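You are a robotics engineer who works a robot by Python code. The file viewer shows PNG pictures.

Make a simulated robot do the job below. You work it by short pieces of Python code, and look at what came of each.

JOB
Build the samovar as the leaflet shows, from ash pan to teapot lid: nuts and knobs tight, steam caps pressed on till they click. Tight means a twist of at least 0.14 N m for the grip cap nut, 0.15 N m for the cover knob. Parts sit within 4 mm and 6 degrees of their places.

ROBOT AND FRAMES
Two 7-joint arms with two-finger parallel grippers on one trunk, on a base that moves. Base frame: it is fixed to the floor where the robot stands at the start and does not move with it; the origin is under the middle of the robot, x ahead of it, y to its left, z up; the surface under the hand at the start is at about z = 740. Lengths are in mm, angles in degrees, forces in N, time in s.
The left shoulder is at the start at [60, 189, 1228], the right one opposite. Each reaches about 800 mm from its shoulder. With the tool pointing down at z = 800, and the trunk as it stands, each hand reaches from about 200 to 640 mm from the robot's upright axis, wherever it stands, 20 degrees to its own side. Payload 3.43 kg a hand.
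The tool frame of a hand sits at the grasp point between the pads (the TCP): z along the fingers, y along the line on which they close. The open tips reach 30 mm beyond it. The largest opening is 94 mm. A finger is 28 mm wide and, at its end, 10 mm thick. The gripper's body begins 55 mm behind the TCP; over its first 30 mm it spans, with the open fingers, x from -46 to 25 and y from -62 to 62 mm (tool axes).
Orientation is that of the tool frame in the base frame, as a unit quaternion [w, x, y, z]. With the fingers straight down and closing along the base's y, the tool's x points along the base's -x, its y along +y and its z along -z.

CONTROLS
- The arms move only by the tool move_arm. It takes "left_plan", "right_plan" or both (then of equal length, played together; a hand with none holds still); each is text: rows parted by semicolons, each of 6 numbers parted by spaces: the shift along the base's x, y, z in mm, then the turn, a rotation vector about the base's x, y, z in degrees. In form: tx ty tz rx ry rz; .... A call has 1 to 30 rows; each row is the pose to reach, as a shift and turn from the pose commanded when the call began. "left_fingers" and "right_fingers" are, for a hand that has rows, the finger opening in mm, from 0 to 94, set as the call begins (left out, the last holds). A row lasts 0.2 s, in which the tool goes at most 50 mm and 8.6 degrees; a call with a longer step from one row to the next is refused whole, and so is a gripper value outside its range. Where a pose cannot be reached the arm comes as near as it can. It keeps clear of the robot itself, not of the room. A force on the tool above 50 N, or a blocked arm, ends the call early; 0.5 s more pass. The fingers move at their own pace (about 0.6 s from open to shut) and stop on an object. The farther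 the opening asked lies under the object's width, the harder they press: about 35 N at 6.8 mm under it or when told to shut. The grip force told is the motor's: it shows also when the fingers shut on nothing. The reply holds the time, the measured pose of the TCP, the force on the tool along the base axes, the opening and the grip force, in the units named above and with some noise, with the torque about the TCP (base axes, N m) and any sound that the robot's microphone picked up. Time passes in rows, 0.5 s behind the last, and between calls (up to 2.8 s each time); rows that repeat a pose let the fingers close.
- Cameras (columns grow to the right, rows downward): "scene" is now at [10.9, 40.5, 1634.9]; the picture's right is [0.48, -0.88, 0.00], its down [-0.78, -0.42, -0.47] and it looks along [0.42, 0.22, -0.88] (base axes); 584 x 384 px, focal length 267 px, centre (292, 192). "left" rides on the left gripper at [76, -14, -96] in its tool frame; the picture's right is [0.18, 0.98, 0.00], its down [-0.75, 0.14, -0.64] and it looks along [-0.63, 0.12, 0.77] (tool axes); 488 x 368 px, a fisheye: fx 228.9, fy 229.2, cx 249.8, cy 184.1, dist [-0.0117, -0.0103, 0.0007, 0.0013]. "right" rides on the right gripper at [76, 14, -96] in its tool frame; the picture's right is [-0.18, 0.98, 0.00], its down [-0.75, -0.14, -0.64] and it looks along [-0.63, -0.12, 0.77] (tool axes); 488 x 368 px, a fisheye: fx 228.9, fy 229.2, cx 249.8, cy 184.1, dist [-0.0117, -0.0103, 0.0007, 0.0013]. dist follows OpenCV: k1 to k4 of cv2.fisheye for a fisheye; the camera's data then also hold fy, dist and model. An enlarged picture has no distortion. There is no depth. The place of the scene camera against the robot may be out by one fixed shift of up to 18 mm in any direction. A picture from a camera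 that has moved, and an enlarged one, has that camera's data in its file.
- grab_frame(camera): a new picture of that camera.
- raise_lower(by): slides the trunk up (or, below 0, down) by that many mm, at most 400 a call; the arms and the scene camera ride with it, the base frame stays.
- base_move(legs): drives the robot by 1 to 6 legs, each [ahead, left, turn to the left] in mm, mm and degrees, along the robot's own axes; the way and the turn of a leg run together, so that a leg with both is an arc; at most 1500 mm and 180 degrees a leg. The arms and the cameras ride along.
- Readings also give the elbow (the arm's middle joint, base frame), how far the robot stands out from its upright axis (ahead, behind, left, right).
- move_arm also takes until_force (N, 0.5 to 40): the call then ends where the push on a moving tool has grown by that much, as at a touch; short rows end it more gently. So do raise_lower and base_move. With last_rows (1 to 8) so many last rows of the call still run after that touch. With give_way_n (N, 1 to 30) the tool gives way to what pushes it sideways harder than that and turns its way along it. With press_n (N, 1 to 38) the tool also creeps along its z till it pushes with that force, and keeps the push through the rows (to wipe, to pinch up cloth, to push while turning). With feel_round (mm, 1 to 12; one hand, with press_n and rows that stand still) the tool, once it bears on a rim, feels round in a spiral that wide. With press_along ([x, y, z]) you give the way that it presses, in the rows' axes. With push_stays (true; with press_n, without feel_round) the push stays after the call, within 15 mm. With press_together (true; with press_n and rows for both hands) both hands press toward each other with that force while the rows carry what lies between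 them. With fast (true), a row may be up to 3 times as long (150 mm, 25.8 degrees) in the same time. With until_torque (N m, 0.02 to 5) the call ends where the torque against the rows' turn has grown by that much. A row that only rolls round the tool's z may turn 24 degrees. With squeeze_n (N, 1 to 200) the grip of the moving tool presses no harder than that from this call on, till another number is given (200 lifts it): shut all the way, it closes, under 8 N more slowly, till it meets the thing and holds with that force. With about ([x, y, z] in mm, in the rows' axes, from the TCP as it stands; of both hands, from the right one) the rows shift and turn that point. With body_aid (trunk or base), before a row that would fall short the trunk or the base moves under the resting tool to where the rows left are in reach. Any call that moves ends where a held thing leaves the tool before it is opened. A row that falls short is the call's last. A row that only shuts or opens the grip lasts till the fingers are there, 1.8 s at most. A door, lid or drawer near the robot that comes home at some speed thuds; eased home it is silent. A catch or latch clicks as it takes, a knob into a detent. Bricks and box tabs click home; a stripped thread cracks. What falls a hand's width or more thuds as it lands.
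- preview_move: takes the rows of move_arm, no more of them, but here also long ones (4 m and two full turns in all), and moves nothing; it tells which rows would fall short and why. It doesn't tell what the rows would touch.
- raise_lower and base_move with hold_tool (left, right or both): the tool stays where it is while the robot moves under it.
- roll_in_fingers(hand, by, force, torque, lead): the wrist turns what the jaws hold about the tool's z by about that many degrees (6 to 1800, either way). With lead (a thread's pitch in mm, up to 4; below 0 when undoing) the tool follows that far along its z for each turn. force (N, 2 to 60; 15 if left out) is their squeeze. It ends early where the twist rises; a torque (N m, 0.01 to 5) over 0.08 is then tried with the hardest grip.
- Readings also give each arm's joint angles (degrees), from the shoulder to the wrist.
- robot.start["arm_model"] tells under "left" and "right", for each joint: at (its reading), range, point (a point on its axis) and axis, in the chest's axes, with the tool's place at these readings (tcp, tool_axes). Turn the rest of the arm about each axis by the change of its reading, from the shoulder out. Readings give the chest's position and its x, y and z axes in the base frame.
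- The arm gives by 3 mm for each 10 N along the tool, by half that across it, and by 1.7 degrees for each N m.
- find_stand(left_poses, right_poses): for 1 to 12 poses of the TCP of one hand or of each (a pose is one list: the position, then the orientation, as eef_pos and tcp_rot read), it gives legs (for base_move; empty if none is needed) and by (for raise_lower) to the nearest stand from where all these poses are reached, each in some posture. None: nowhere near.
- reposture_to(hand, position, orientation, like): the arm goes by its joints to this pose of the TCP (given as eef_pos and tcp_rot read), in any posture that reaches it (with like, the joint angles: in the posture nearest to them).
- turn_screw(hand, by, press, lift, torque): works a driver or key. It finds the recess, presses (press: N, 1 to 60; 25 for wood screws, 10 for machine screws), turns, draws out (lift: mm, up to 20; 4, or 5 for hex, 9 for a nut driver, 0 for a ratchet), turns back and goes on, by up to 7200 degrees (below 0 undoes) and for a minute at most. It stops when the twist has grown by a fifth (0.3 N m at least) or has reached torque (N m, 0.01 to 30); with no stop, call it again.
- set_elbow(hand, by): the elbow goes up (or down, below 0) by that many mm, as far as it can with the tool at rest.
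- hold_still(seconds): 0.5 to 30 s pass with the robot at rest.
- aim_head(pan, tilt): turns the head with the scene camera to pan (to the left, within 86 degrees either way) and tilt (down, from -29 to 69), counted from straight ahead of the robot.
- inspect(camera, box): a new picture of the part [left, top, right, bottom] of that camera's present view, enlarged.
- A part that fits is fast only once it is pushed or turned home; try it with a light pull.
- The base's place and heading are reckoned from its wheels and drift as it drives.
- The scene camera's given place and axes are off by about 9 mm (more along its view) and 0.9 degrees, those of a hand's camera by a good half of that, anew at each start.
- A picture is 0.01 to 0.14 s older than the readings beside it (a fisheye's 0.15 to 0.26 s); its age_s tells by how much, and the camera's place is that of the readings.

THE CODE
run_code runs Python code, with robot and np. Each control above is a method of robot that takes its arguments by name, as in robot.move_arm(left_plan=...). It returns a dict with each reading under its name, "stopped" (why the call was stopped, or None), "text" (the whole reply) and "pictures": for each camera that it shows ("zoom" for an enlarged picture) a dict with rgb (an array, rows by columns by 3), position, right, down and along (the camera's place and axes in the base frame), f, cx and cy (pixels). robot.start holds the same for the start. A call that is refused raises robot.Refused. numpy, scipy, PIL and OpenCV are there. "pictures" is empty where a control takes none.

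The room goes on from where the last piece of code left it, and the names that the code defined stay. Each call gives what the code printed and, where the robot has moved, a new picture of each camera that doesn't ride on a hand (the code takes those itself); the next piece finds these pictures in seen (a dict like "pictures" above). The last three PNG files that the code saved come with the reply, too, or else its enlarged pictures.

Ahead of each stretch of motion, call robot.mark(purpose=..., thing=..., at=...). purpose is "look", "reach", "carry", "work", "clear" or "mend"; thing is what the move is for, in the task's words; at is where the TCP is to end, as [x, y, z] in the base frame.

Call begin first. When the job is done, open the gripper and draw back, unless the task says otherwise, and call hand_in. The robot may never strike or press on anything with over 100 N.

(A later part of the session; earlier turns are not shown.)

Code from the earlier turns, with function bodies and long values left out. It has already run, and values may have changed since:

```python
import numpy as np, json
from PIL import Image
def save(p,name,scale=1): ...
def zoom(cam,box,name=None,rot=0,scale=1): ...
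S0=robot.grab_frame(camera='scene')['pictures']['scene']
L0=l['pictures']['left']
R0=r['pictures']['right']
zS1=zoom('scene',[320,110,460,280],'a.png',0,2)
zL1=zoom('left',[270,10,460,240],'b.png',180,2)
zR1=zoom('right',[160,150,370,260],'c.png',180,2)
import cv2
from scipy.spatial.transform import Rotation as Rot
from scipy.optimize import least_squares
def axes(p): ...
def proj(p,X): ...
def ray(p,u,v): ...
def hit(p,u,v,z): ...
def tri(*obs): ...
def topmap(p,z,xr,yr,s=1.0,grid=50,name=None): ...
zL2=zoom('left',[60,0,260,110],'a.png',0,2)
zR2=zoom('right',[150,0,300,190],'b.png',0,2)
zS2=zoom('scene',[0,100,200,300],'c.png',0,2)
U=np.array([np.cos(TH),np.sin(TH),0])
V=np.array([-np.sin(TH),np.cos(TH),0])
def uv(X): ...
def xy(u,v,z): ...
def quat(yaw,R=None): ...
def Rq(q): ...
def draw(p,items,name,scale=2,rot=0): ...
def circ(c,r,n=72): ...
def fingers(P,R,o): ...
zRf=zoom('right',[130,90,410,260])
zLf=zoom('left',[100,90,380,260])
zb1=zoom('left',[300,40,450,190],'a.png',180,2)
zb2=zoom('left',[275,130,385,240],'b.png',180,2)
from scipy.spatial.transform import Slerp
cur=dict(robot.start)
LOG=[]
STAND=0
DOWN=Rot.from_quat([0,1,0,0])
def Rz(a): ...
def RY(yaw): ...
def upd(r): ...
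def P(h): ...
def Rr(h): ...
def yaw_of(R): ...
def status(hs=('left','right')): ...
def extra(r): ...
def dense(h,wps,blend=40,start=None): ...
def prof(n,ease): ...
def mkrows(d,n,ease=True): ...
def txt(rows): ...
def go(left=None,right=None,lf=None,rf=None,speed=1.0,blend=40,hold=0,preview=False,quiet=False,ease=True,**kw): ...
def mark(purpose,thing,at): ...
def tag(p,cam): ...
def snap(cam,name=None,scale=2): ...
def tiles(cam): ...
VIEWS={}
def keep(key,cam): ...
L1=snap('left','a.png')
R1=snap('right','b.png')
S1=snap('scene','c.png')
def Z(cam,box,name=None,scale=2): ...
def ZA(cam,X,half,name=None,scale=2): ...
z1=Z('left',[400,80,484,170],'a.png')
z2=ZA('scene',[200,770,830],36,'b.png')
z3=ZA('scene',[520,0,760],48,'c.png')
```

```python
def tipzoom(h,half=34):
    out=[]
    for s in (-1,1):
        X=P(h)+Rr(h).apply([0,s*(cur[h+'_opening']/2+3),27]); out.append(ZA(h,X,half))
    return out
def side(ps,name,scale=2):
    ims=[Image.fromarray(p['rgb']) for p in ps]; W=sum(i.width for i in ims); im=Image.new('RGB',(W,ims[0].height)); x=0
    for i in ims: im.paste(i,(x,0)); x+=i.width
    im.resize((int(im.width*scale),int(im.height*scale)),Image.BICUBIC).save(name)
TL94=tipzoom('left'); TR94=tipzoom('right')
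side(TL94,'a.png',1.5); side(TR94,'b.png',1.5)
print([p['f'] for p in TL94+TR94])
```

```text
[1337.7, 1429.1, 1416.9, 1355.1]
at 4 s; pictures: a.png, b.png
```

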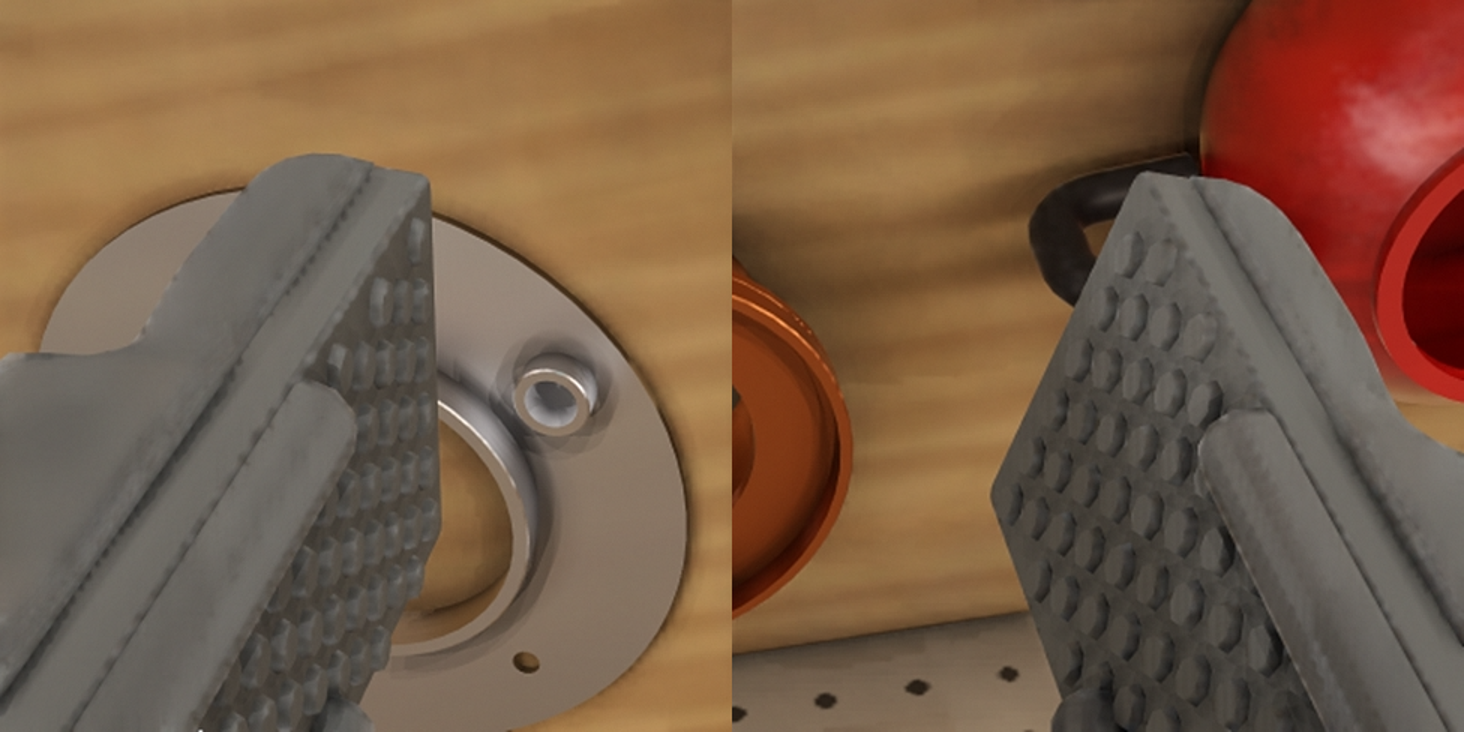

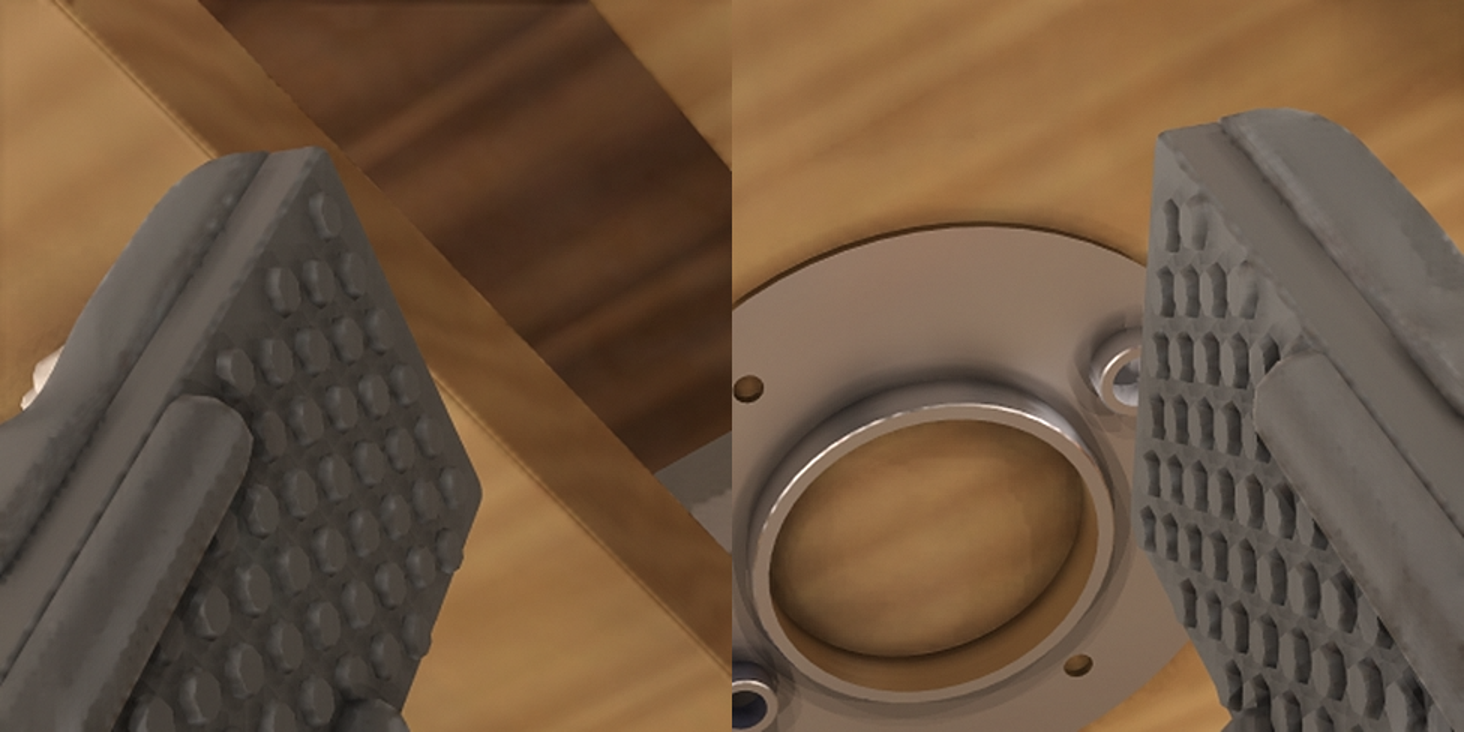

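```python
def p_(*a): print(*a)
NOM={}
def nominal():
    for h in ('left','right'):
        ps=[p for p in LOG if p['cam']==h]; seen_=set(); T=[];Rs=[]
        for p in ps:
            k=tuple(p['P'])
            if k in seen_: continue
            seen_.add(k); T.append(p['R'].inv().apply(p['position']-p['P'])); Rs.append(p['R'].inv()*Rot.from_matrix(axes(p).T))
        NOM[h]=(np.mean(T,0),Rot.concatenate(Rs).mean()); print(h,len(T),np.round(NOM[h][0],2).tolist(),np.round(np.std(T,0),2).tolist())
nominal()
CAL={c:np.zeros(6) for c in ('left','right','scene')}   # shift (camera axes, mm), turn (camera axes, deg)
def fix(p,cal=None):
    if p.get('fixed'): return p
    c=(CAL if cal is None else cal)[p['cam']]; A=axes(p)
    Rm=A.T@Rot.from_rotvec(c[3:],degrees=True).as_matrix()
    q=dict(p); q['position']=np.array(p['position'])+A.T@c[:3]; q['right'],q['down'],q['along']=Rm.T; q['fixed']=True
    return q
def rect(view,z,xr,yr,s=1.0,cal=None):
    xs=np.arange(xr[1],xr[0],-1/s); ys=np.arange(yr[1],yr[0],-1/s); Xg,Yg=np.meshgrid(xs,ys,indexing='ij')
    G=np.stack([Xg.ravel(),Yg.ravel(),np.full(Xg.size,z)],1); out=np.zeros(Xg.shape+(3,),np.float32); best=np.zeros(Xg.shape)
    for p in [view['full']]+view['tiles']:
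        q=fix(p,cal); u=proj(q,G).astype(np.float32); H,W=p['rgb'].shape[:2]
        ok=((u[:,0]>2)&(u[:,0]<W-2)&(u[:,1]>2)&(u[:,1]<H-2)).reshape(Xg.shape)&(best<p['f'])
        src=cv2.GaussianBlur(p['rgb'],(0,0),0.8) if p['f']>500 else p['rgb']
        im=cv2.remap(src,u[:,0].reshape(Xg.shape)-0.5,u[:,1].reshape(Xg.shape)-0.5,cv2.INTER_LINEAR)
        out[ok]=im[ok]; best[ok]=p['f']
    return out,xs,ys
def woodmask(im):
    hsv=cv2.cvtColor(im.astype(np.uint8),cv2.COLOR_RGB2HSV)
    return (hsv[...,0]>=11)&(hsv[...,0]<=23)&(hsv[...,1]>85)&(hsv[...,1]<185)&(hsv[...,2]>85)
def hp(im):
    g=np.log(im.mean(2)+5); return (cv2.GaussianBlur(g,(0,0),1.2)-cv2.GaussianBlur(g,(0,0),7)).astype(np.float32)
RM={k:rect(v,740,(-100,850),(-400,950)) for k,v in VIEWS.items()}
Image.fromarray(RM['1left'][0].astype(np.uint8)).save('a.png')
Image.fromarray(np.clip(128+hp(RM['1left'][0])*1500,0,255).astype(np.uint8)*woodmask(RM['1left'][0])).save('b.png')
Image.fromarray(np.clip(128+hp(RM['1scene'][0])*1500,0,255).astype(np.uint8)*woodmask(RM['1scene'][0])).save('c.png')
```

```text
left 2 [76.52, -15.2, -97.49] [0.25, 1.65, 0.77]
right 2 [76.75, 15.11, -97.48] [0.05, 0.2, 0.35]
at 4 s; pictures: a.png, b.png, c.png
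```

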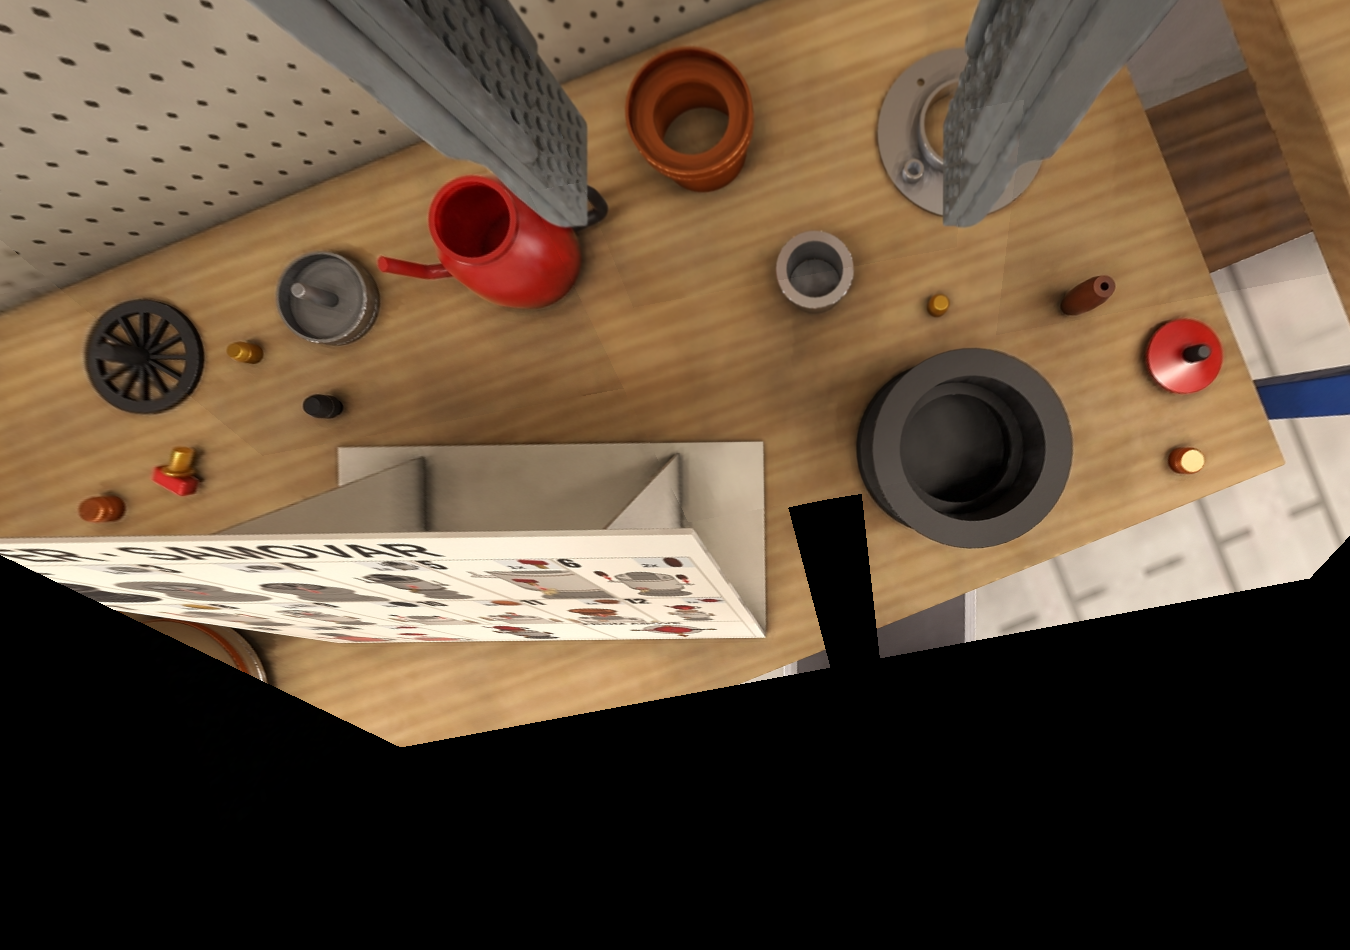

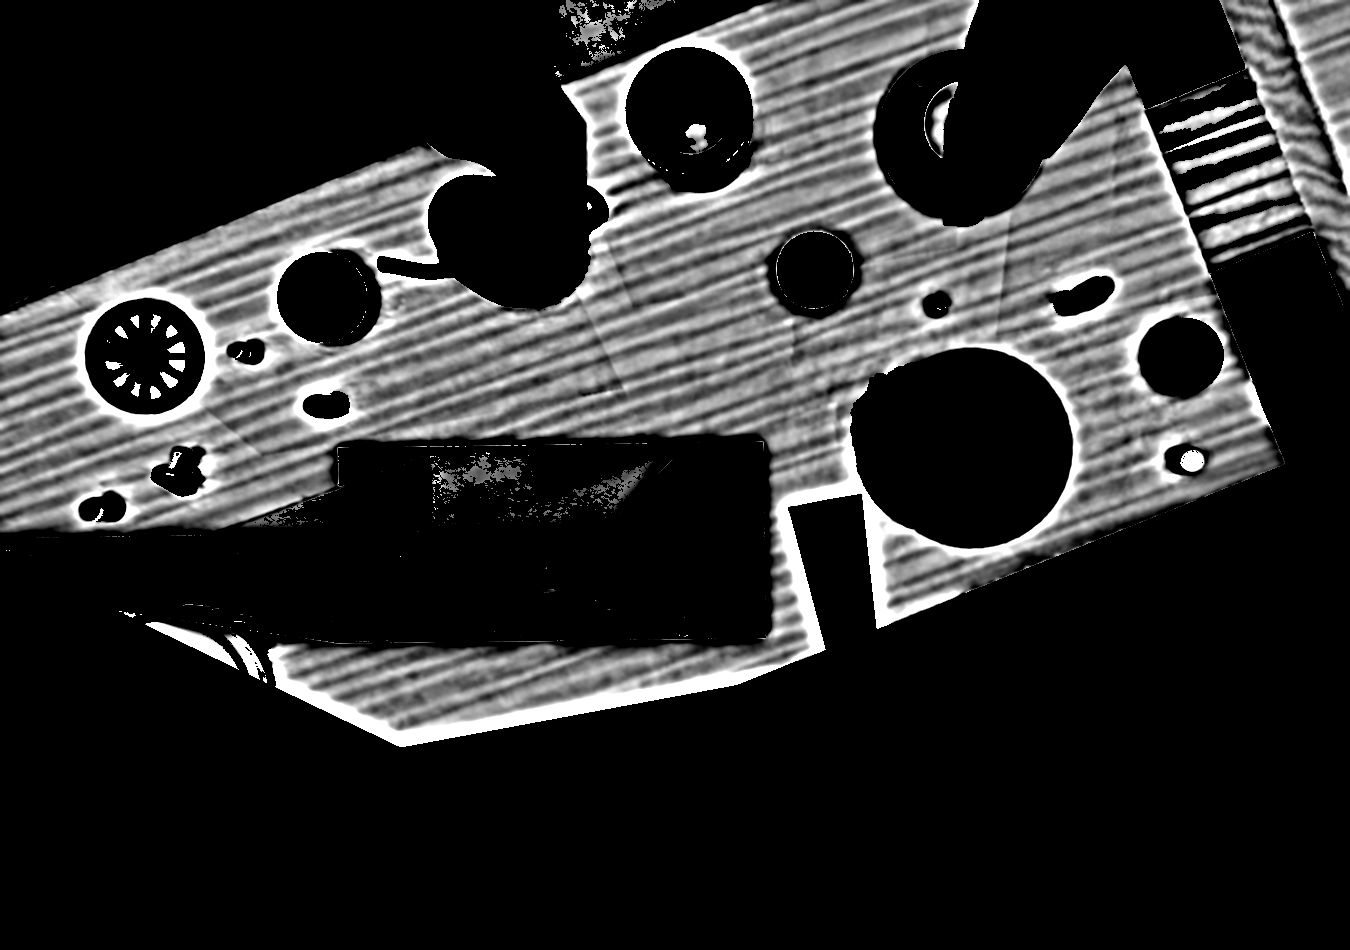

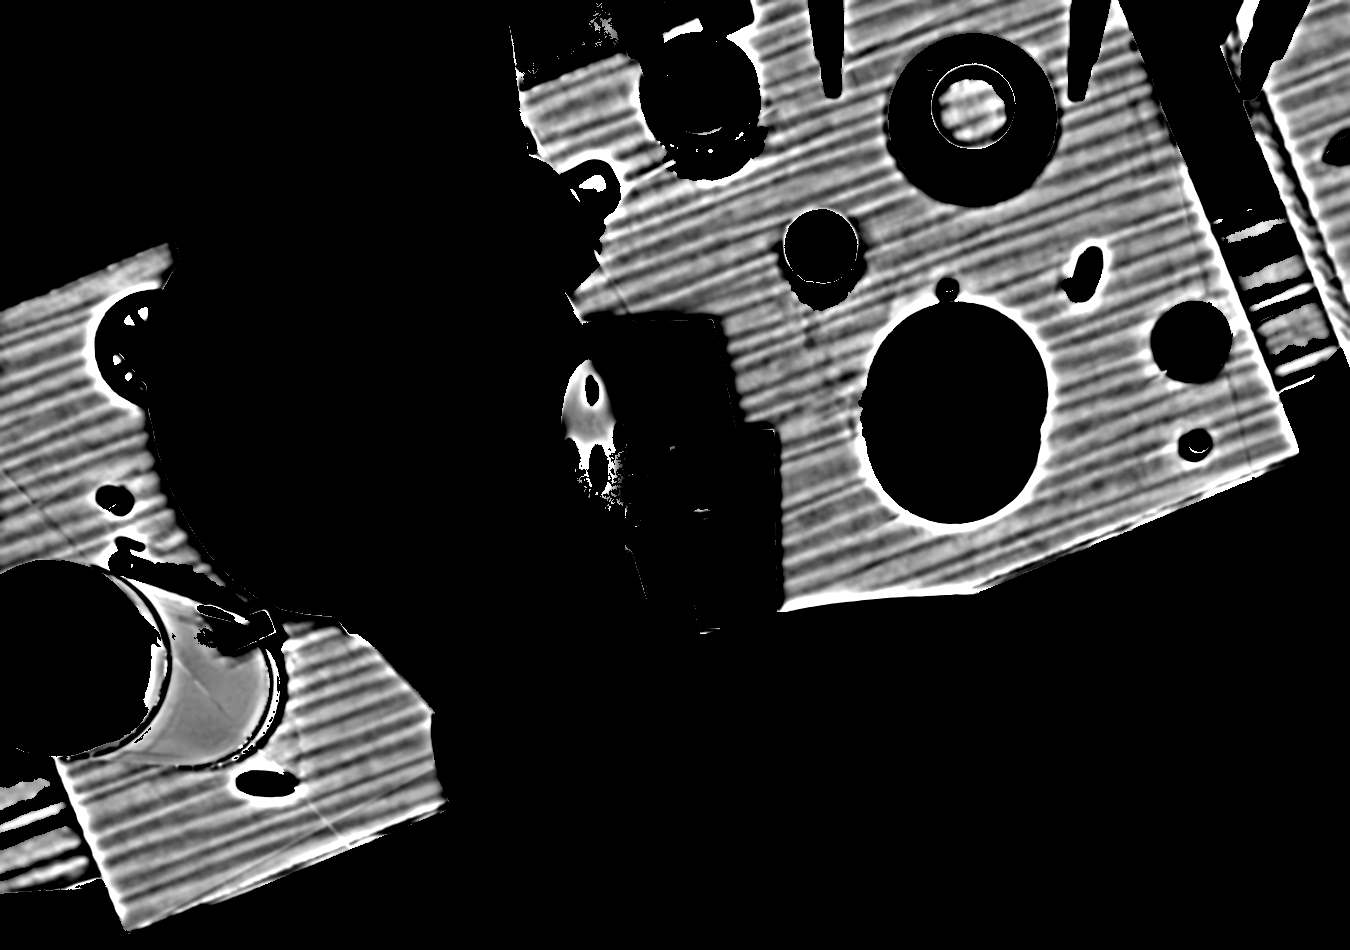

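```python
for k,v in VIEWS.items():
    print(k,[round(float(np.degrees(np.arccos(min(1,axes(t)[2]@axes(v['full'])[2])))),1) for t in v['tiles']][:8])
print(np.degrees(np.arccos(axes(z1)[2]@axes(L1)[2])))
BENCH=dict(u=(240,875),v=(-440,785))
def feat(im,xs,ys,shift=None):
    m=woodmask(im)&(im.sum(2)>0)
    Xg,Yg=np.meshgrid(xs,ys,indexing='ij'); ug=Xg*U[0]+Yg*U[1]; vg=Xg*V[0]+Yg*V[1]
    m&=(ug>BENCH['u'][0])&(ug<BENCH['u'][1])&(vg>BENCH['v'][0])&(vg<BENCH['v'][1])
    m=cv2.morphologyEx(m.astype(np.uint8),cv2.MORPH_CLOSE,np.ones((3,3),np.uint8))
    m=cv2.erode(m,np.ones((11,11),np.uint8)).astype(np.float32)
    g=np.log(im.mean(2)+5).astype(np.float32)
    f=lambda s:cv2.GaussianBlur(g*m,(0,0),s)/(cv2.GaussianBlur(m,(0,0),s)+1e-4)
    return np.clip((f(1.2)-f(6)),-0.08,0.08)*m,m
def match(A,B,xs,ys,z,hw=32,sr=24,step=40,thr=0.8):
    fa,ma=A; fb,mb=B; out=[]
    for i in range(hw+sr,fa.shape[0]-hw-sr,step):
        for j in range(hw+sr,fa.shape[1]-hw-sr,step):
            if ma[i-hw:i+hw+1,j-hw:j+hw+1].mean()<0.9 or mb[i-hw:i+hw+1,j-hw:j+hw+1].mean()<0.75: continue
            c=cv2.matchTemplate(fb[i-hw-sr:i+hw+sr+1,j-hw-sr:j+hw+sr+1],fa[i-hw:i+hw+1,j-hw:j+hw+1],cv2.TM_CCOEFF_NORMED)
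            a,b=np.unravel_index(c.argmax(),c.shape)
            if c[a,b]<thr or min(a,b)<2 or max(a,b)>2*sr-2: continue
            w=c[a-1:a+2,b-1:b+2]; g=np.array([(w[2,1]-w[0,1])/2,(w[1,2]-w[1,0])/2])
            H=np.array([[w[2,1]+w[0,1]-2*w[1,1],(w[2,2]+w[0,0]-w[0,2]-w[2,0])/4],[0,w[1,2]+w[1,0]-2*w[1,1]]]); H[1,0]=H[0,1]
            if np.linalg.eigvalsh(H).max()>-1e-4: continue
            d=-np.linalg.solve(H,g)
            if np.abs(d).max()>1.5: continue
            out.append((np.array([xs[i],ys[j],z]),np.array([xs[i]-(a-sr+d[0]),ys[j]-(b-sr+d[1]),z]),c[a,b]))
    return out
FE={k:feat(*v) for k,v in RM.items()}; xs,ys=RM['0left'][1:]
ks=list(VIEWS); M={}
for i,a in enumerate(ks):
    for b in ks[i+1:]:
        m=match(FE[a],FE[b],xs,ys,740); M[a,b]=m
        if m: d=np.array([q[1]-q[0] for q in m]); print(a,b,len(m),np.median(d,0),d.std(0))
```

```text
0left [0.0, 0.0, 0.0, 0.0, 0.0, 0.0]
0right [0.0, 0.0, 0.0, 0.0, 0.0, 0.0]
0scene [0.0, 0.0, 0.0, 0.0, 0.0, 0.0, 0.0, 0.0]
1left [0.0, 0.0, 0.0, 0.0, 0.0, 0.0]
1right [0.0, 0.0, 0.0, 0.0, 0.0, 0.0]
1scene [0.0, 0.0, 0.0, 0.0, 0.0, 0.0, 0.0, 0.0]
code16:4: RuntimeWarning: invalid value encountered in arccos
  print(np.degrees(np.arccos(axes(z1)[2]@axes(L1)[2])))
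nan
0left 0right 1 [-4.8 15.7  0. ] [0. 0. 0.]
0left 0scene 2 [ 5. -5.  0.] [1.9 0.9 0. ]
0left 1left 6 [-0.8  4.5  0. ] [0.7 0.4 0. ]
0left 1scene 11 [ 3.9 -5.3  0. ] [2.1 5.9 0. ]
0right 0scene 11 [ 11.1 -16.4   0. ] [3.1 5.6 0. ]
0right 1left 14 [-7.2 -6.4  0. ] [4.6 5.6 0. ]
0right 1right 14 [-6.8  6.7  0. ] [1.9 1.8 0. ]
0right 1scene 16 [  8.7 -16.3   0. ] [3.4 4.8 0. ]
0scene 1left 19 [-12.3  10.7   0. ] [2.  5.2 0. ]
0scene 1right 8 [-14.9  22.    0. ] [ 4. 11.  0.]
0scene 1scene 28 [-0.2  0.   0. ] [0.3 0.6 0. ]
1left 1right 34 [-0.4 16.6  0. ] [2.2 5.8 0. ]
1left 1scene 34 [ 12.1 -10.5   0. ] [3.6 4.6 0. ]
1right 1scene 5 [ 14.4 -21.    0. ] [2.5 7.2 0. ]
at 4 s; pictures: none, as the robot has not moved
```

```python
def camray(p,X):  # direction in camera axes towards X, for picture p as used in rectifying
    d=axes(p)@(X-np.array(p['position'])); return d/np.linalg.norm(d)
OBS=[]
def addobs(M,cal=None):
    for (a,b),m in M.items():
        if not m: continue
        pa,pb=VIEWS[a]['full'],VIEWS[b]['full']; fa,fb=fix(pa,cal),fix(pb,cal)
        OBS.append((a,b,np.array([camray(fa,q[0]) for q in m]),np.array([camray(fb,q[1]) for q in m])))
addobs(M)
TIPS=[]  # hand, ray in camera axes, sign x, sign y, opening
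def pixray(p,u,v):
    d=np.array([(u-p['cx'])/p['f'],(v-p['cy'])/p['f'],1.]); return d/np.linalg.norm(d)
def addtips(h,ps,pts,sc=1.5):
    for k,(sx,sy) in enumerate([(1,-1),(-1,-1),(1,1),(-1,1)]):
        if pts[k] is None: continue
        p=ps[k//2]; u,v=pts[k]; TIPS.append((h,pixray(p,u/sc-(488 if k>=2 else 0),v/sc),sx,sy,p['open']))
addtips('left',TL94,[(429,176),(441,530),(1140,172),(990,493)])
addtips('right',TR94,[(326,147),(483,495),(1159,132),(1141,548)])
def camtool(h,cal=None):
    c=(CAL if cal is None else cal)[h]; t,R=NOM[h]; return t+R.apply(c[:3]),R*Rot.from_rotvec(c[3:],degrees=True)
def onplane(p,D,z):
    W=D@axes(p); o=np.array(p['position']); return o+W*((z-o[2])/W[:,2])[:,None]
def resid(x,parts=False):
    cal=dict(left=x[0:6],right=x[6:12],scene=x[12:18]); z=x[18]; r=[];pr={}
    F={k:fix(v['full'],cal) for k,v in VIEWS.items()}
    for a,b,da,db in OBS:
        e=onplane(F[a],da,z)-onplane(F[b],db,z); e=np.stack([e@U/0.5,e@V/1.2],1); r.append(e.ravel()); pr[a,b]=e*[0.5,1.2]
    rt=[]
    for h,d,sx,sy,o in TIPS:
        t,R=camtool(h,cal); X=np.array([sx*x[20],sy*(o/2+x[19]),x[21]]); c=R.inv().apply(X-t); rt.append((c/c[2]-d/d[2])[:2]*c[2])
    r.append(np.ravel(rt)/0.2); pr['tips']=np.array(rt)
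    r.append(np.r_[x[0:3]/4,x[3:6]/0.5,x[6:9]/4,x[9:12]/0.5,x[12:15]/10,x[15:18]/0.9,(z-740)/8,x[19]/3,(x[20]-14)/0.5,(x[21]-30)/0.5])
    return pr if parts else np.concatenate(r)
x0=np.r_[np.zeros(18),740,2,14,30]
sol=least_squares(resid,x0,loss='soft_l1',f_scale=1.0); x=sol.x
sd=np.sqrt(np.diag(np.linalg.inv(sol.jac.T@sol.jac)))
print(np.round(x,2).tolist()); print(np.round(sd,2).tolist())
for k,e in resid(x,True).items(): print(k,len(e),np.round(np.median(e,0),2).tolist(),np.round(1.48*np.median(np.abs(e-np.median(e,0)),0),2).tolist())
print(np.round(resid(x,True)['tips'],2).tolist())
```

```text
[0.01, 0.99, -0.65, 0.19, 0.31, -0.04, -3.06, 1.08, 10.12, 0.48, -0.04, -0.37, -2.56, -1.64, 11.36, -0.22, -0.64, 0.22, 747.2, 2.66, 14.18, 29.98]
[0.16, 0.47, 2.01, 0.07, 0.04, 0.03, 0.24, 0.5, 1.99, 0.06, 0.06, 0.03, 1.23, 1.32, 1.94, 0.08, 0.07, 0.02, 1.86, 0.69, 0.22, 0.5]
('0left', '0right') 1 [-1.04, 0.99] [0.0, 0.0]
('0left', '0scene') 2 [-0.21, 0.58] [0.07, 1.89]
('0left', '1left') 6 [-0.56, 0.31] [0.09, 0.25]
('0left', '1scene') 11 [-0.19, 0.33] [0.11, 0.56]
('0right', '0scene') 11 [0.47, 0.41] [0.39, 0.59]
('0right', '1left') 14 [0.36, 0.02] [0.52, 0.97]
('0right', '1right') 14 [0.46, 0.25] [0.59, 0.73]
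('0right', '1scene') 16 [0.43, 0.15] [0.43, 0.83]
('0scene', '1left') 19 [0.11, -0.57] [0.16, 1.93]
('0scene', '1right') 8 [0.43, 0.64] [0.29, 0.85]
('0scene', '1scene') 28 [0.16, -0.0] [0.07, 0.2]
('1left', '1right') 34 [0.13, -0.2] [0.19, 0.66]
('1left', '1scene') 34 [0.08, 0.18] [0.15, 0.88]
('1right', '1scene') 5 [-0.43, -1.21] [0.73, 2.65]
tips 8 [0.03, 0.07] [0.15, 0.11]
[[0.09, -0.2], [-0.03, -0.12], [0.08, 0.02], [-0.08, 0.14], [-0.09, 0.14], [0.12, 0.11], [0.21, 0.12], [-0.43, -1.55]]
at 4 s; pictures: none, as the robot has not moved
```

```python
TIPS.pop()
sol=least_squares(resid,x,loss='soft_l1'); x=sol.x; print(np.round(x,2).tolist())
CAL.update(left=x[0:6].copy(),right=x[6:12].copy(),scene=x[12:18].copy()); ZT=x[18]
def H(p,u,v,z,sc=2): return hit(fix(p),u/sc,v/sc,z)
def T(*obs,sc=2): return tri(*[(fix(p),u/sc,v/sc) for p,u,v in obs])
print('TR',T((z1,170,501),(z3,125,180),(L0,64,432)))
print('BR',T((z1,128,176),(L0,174,157)),T((z1,128,176),(zL2,519,671)))
print('foot R',T((z1,31,649),(z3,135,411)),'foot L',H(z1,501,750,ZT+3))
print('TL',H(zS2,716,88,T((z1,170,501),(z3,125,180))[0][2]))
print('ash post top',T((z1,404,916),(zS2,903,120)),'pan',H(z1,383,904,ZT+3))
print('grate',H(z1,584,883,ZT+5),'key',H(z1,695,748,ZT+8),'knobB',H(z1,474,802,ZT+12),'nutB',H(z1,494,871,ZT+10),'capB',H(z1,803,728,ZT+8))
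print('stud near',T((z2,835,453),(zb1,976-887,976-297)),'stud far',T((z2,112,386),(zb1,976-267,976-409)))
print('cover stud near',T((z2,618,384),(zb1,976-724,976-289)),'far',T((z2,208,347),(zb1,976-351,976-354)))
print('gripB top',H(zb1,976-734,976-699,ZT+55))
```

```text
[0.0, 1.07, -1.09, 0.19, 0.31, -0.04, -2.91, 1.29, 9.59, 0.49, -0.06, -0.38, -2.65, -1.65, 10.92, -0.22, -0.65, 0.22, 747.66, 2.78, 14.18, 29.99]
TR (array([ 365.1,  186.8, 1011. ]), [0.9, 1.0, 0.5])
BR (array([215.2, 184.9, 752.6]), [0.1, 0.1]) (array([215.4, 185. , 752.8]), [0.1, 0.1])
foot R (array([407.6, 188.8, 747.3]), [0.7, 0.7]) foot L [398.5 604.9 750.7]
TL [ 356.   602.6 1012.8]
ash post top (array([539.8, 603.5, 787.2]), [0.6, 0.6]) pan [544.4 612.6 750.7]
grate [485.1 795.2 752.7] key [366.5 760.6 755.7] knobB [438.4 609.1 759.7] nutB [490.3 687.  757.7] capB [337.9 831.9 755.7]
stud near (array([199.6, 640.9, 885.5]), [0.7, 0.7]) stud far (array([111.2, 847.4, 894.2]), [0.2, 0.2])
cover stud near (array([180.5, 691.9, 913.7]), [0.5, 0.5]) far (array([130.7, 801.4, 922.7]), [0.3, 0.3])
gripB top [ 59.6 669.  802.7]
at 4 s; pictures: none, as the robot has not moved
```

```python
def legs_to(pts):
    x,y,hd=cur['robot x, y, heading']; legs=[]
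    for (X,Y,Hd) in pts:
        d=np.array([X-x,Y-y]); dt=np.radians(Hd-hd); a=np.radians(hd)+dt/2
        k=np.sinc(dt/2/np.pi); l=np.array([np.cos(a)*d[0]+np.sin(a)*d[1],-np.sin(a)*d[0]+np.cos(a)*d[1]])/k
        legs.append([round(float(l[0]),1),round(float(l[1]),1),round(float(Hd-hd),2)]); x,y,hd=X,Y,Hd
    return legs
def drive(pts,**kw):
    global STAND
    legs=legs_to([(*xy(u,v,0)[:2],hd) for u,v,hd in pts]); print(legs)
    r=upd(robot.base_move(legs=legs,**kw)); STAND+=1; extra(r); status(); print('base uv',uv(cur['robot x, y, heading']))
    return r
mark('reach','ash pan and grate',xy(644,325,1100))
drive([(95,260,22),(165,430,22)])
for c in ('left','right','scene'): keep('2'+c,c)
L2=snap('left','a.png'); R2=snap('right','b.png'); S2=snap('scene','c.png')
```

```text
[[45.2, 279.3, 21.9], [70.0, 170.0, 0.0]]
left [ 385.1  775.8 1104. ] uv [ 647.7  575.  1104. ] yaw 21.6 z [0.0, -0.002, -1.0] F [-0.9, -0.6, -0.2] T [-0.03, -0.02, 0.0] open 93.9 g 0.0 j [-5.5, 23.1, 18.9, 90.7, 0.1, 47.3, 5.5] el [171.8, 713.3, 1469.0]
right [ 480.7  541.9 1098.1] uv [ 648.7  322.4 1098.1] yaw 21.6 z [-0.002, -0.002, -1.0] F [-0.5, -0.4, -0.3] T [0.03, -0.04, 0.03] open 94.0 g 0.0 j [-11.4, 27.8, 13.3, 92.1, -0.1, 46.7, 11.4] el [292.9, 421.1, 1468.4]
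t 7.3 stopped None base [-2.7, 462.1, 21.8] chest [-0.7, 463.1, 1225.8]
base uv [170.6 429.5  21.8]
at 7 s; pictures: scene, a.png, b.png, c.png
```

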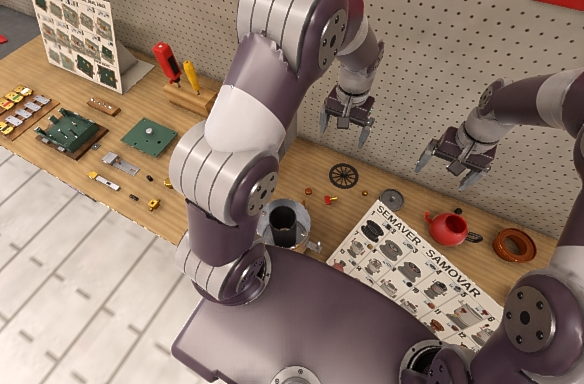

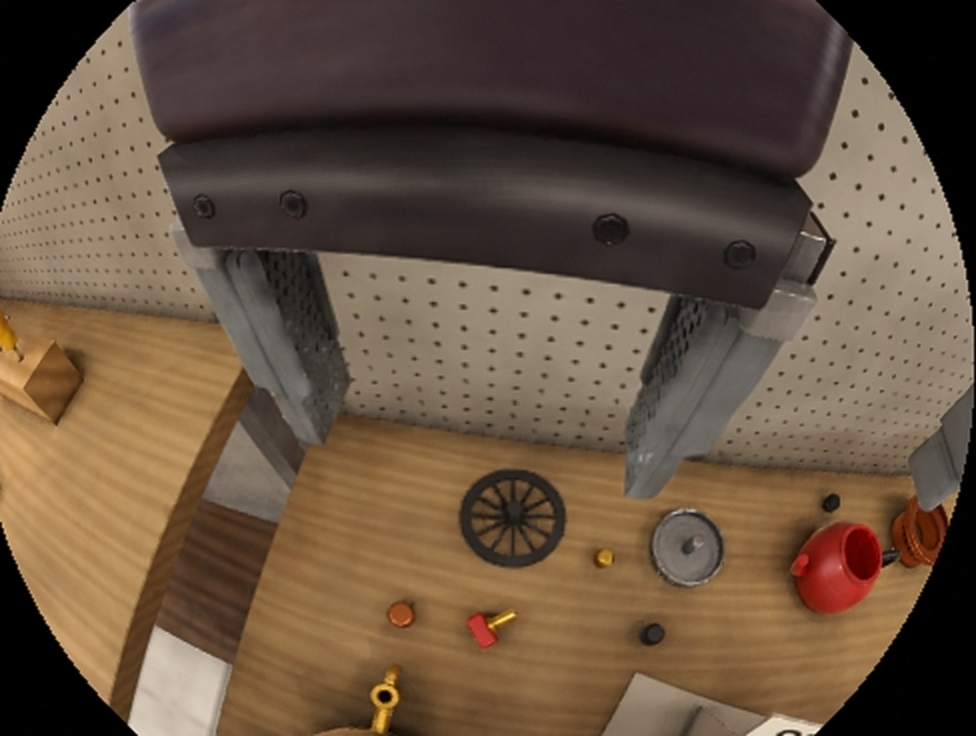

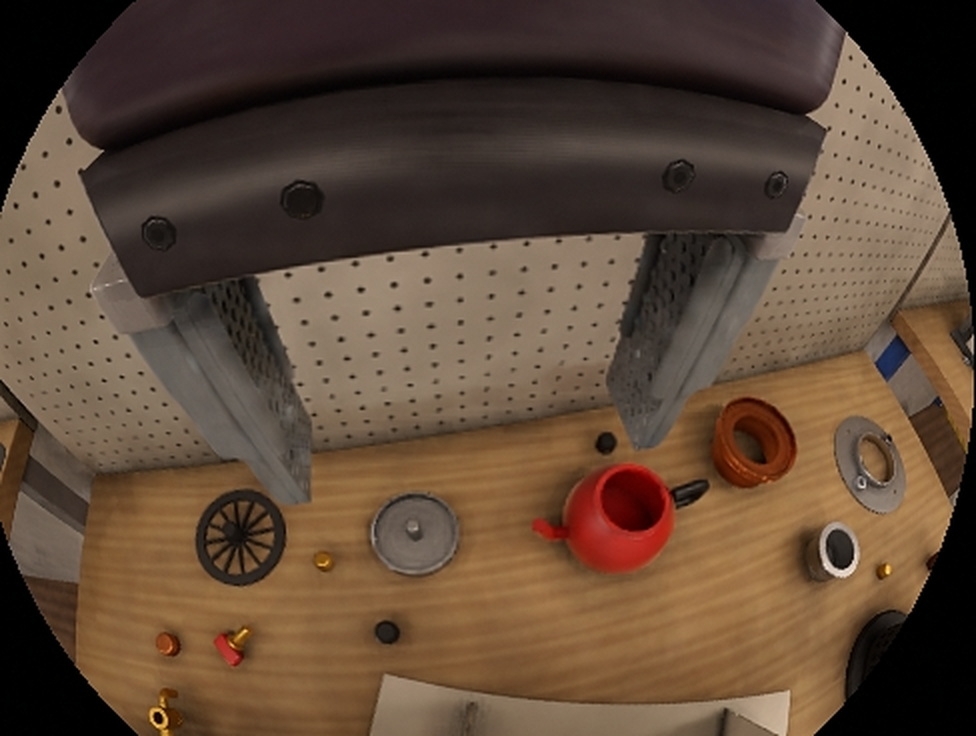

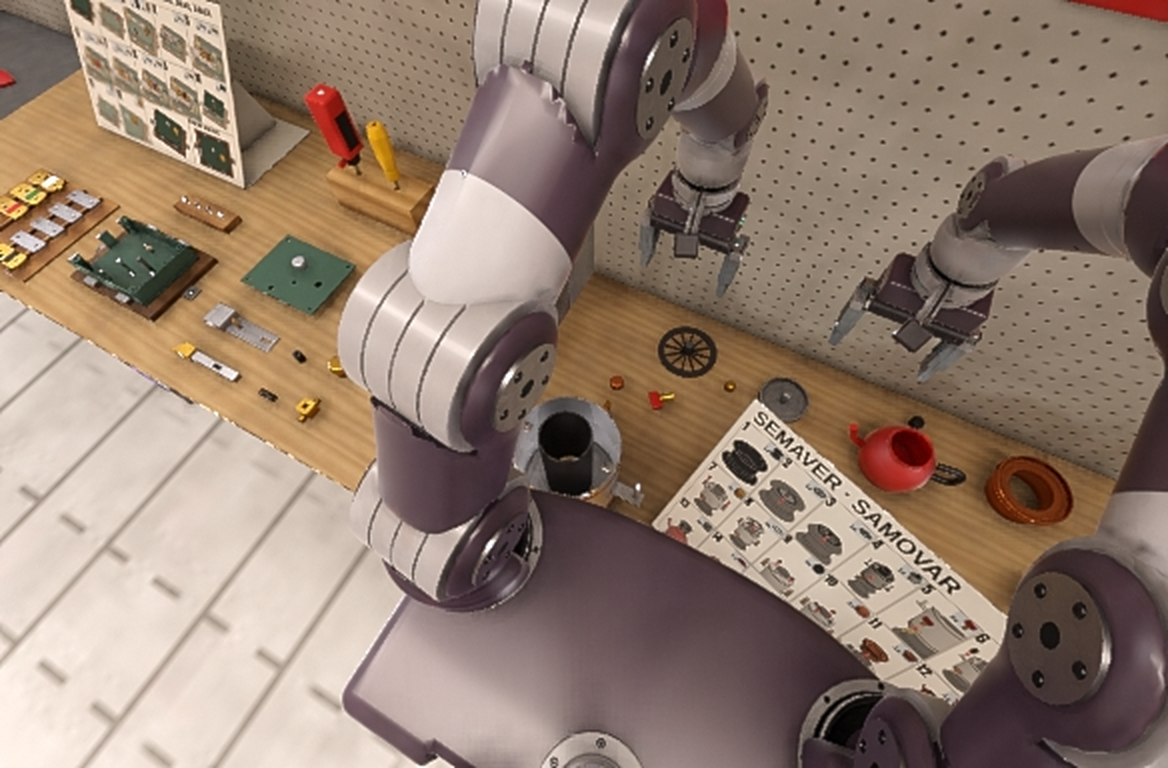

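```python
gL=ZA('left',[485,795,755],32); gR=ZA('right',[485,795,755],32); side([gL,gR],'a.png',1.5)
aL=ZA('left',[542,606,765],32); aR=ZA('right',[542,606,765],32); side([aL,aR],'b.png',1.5)
kL=ZA('left',[375,760,755],24); kR=ZA('right',[375,760,755],24); side([kL,kR],'c.png',1.5)
nominal_old=dict(NOM); nominal()
```

```text
left 3 [76.88, -14.6, -97.34] [0.56, 1.59, 0.67]
right 3 [76.74, 14.43, -97.23] [0.04, 0.97, 0.45]
at 7 s; pictures: a.png, b.png, c.png
```

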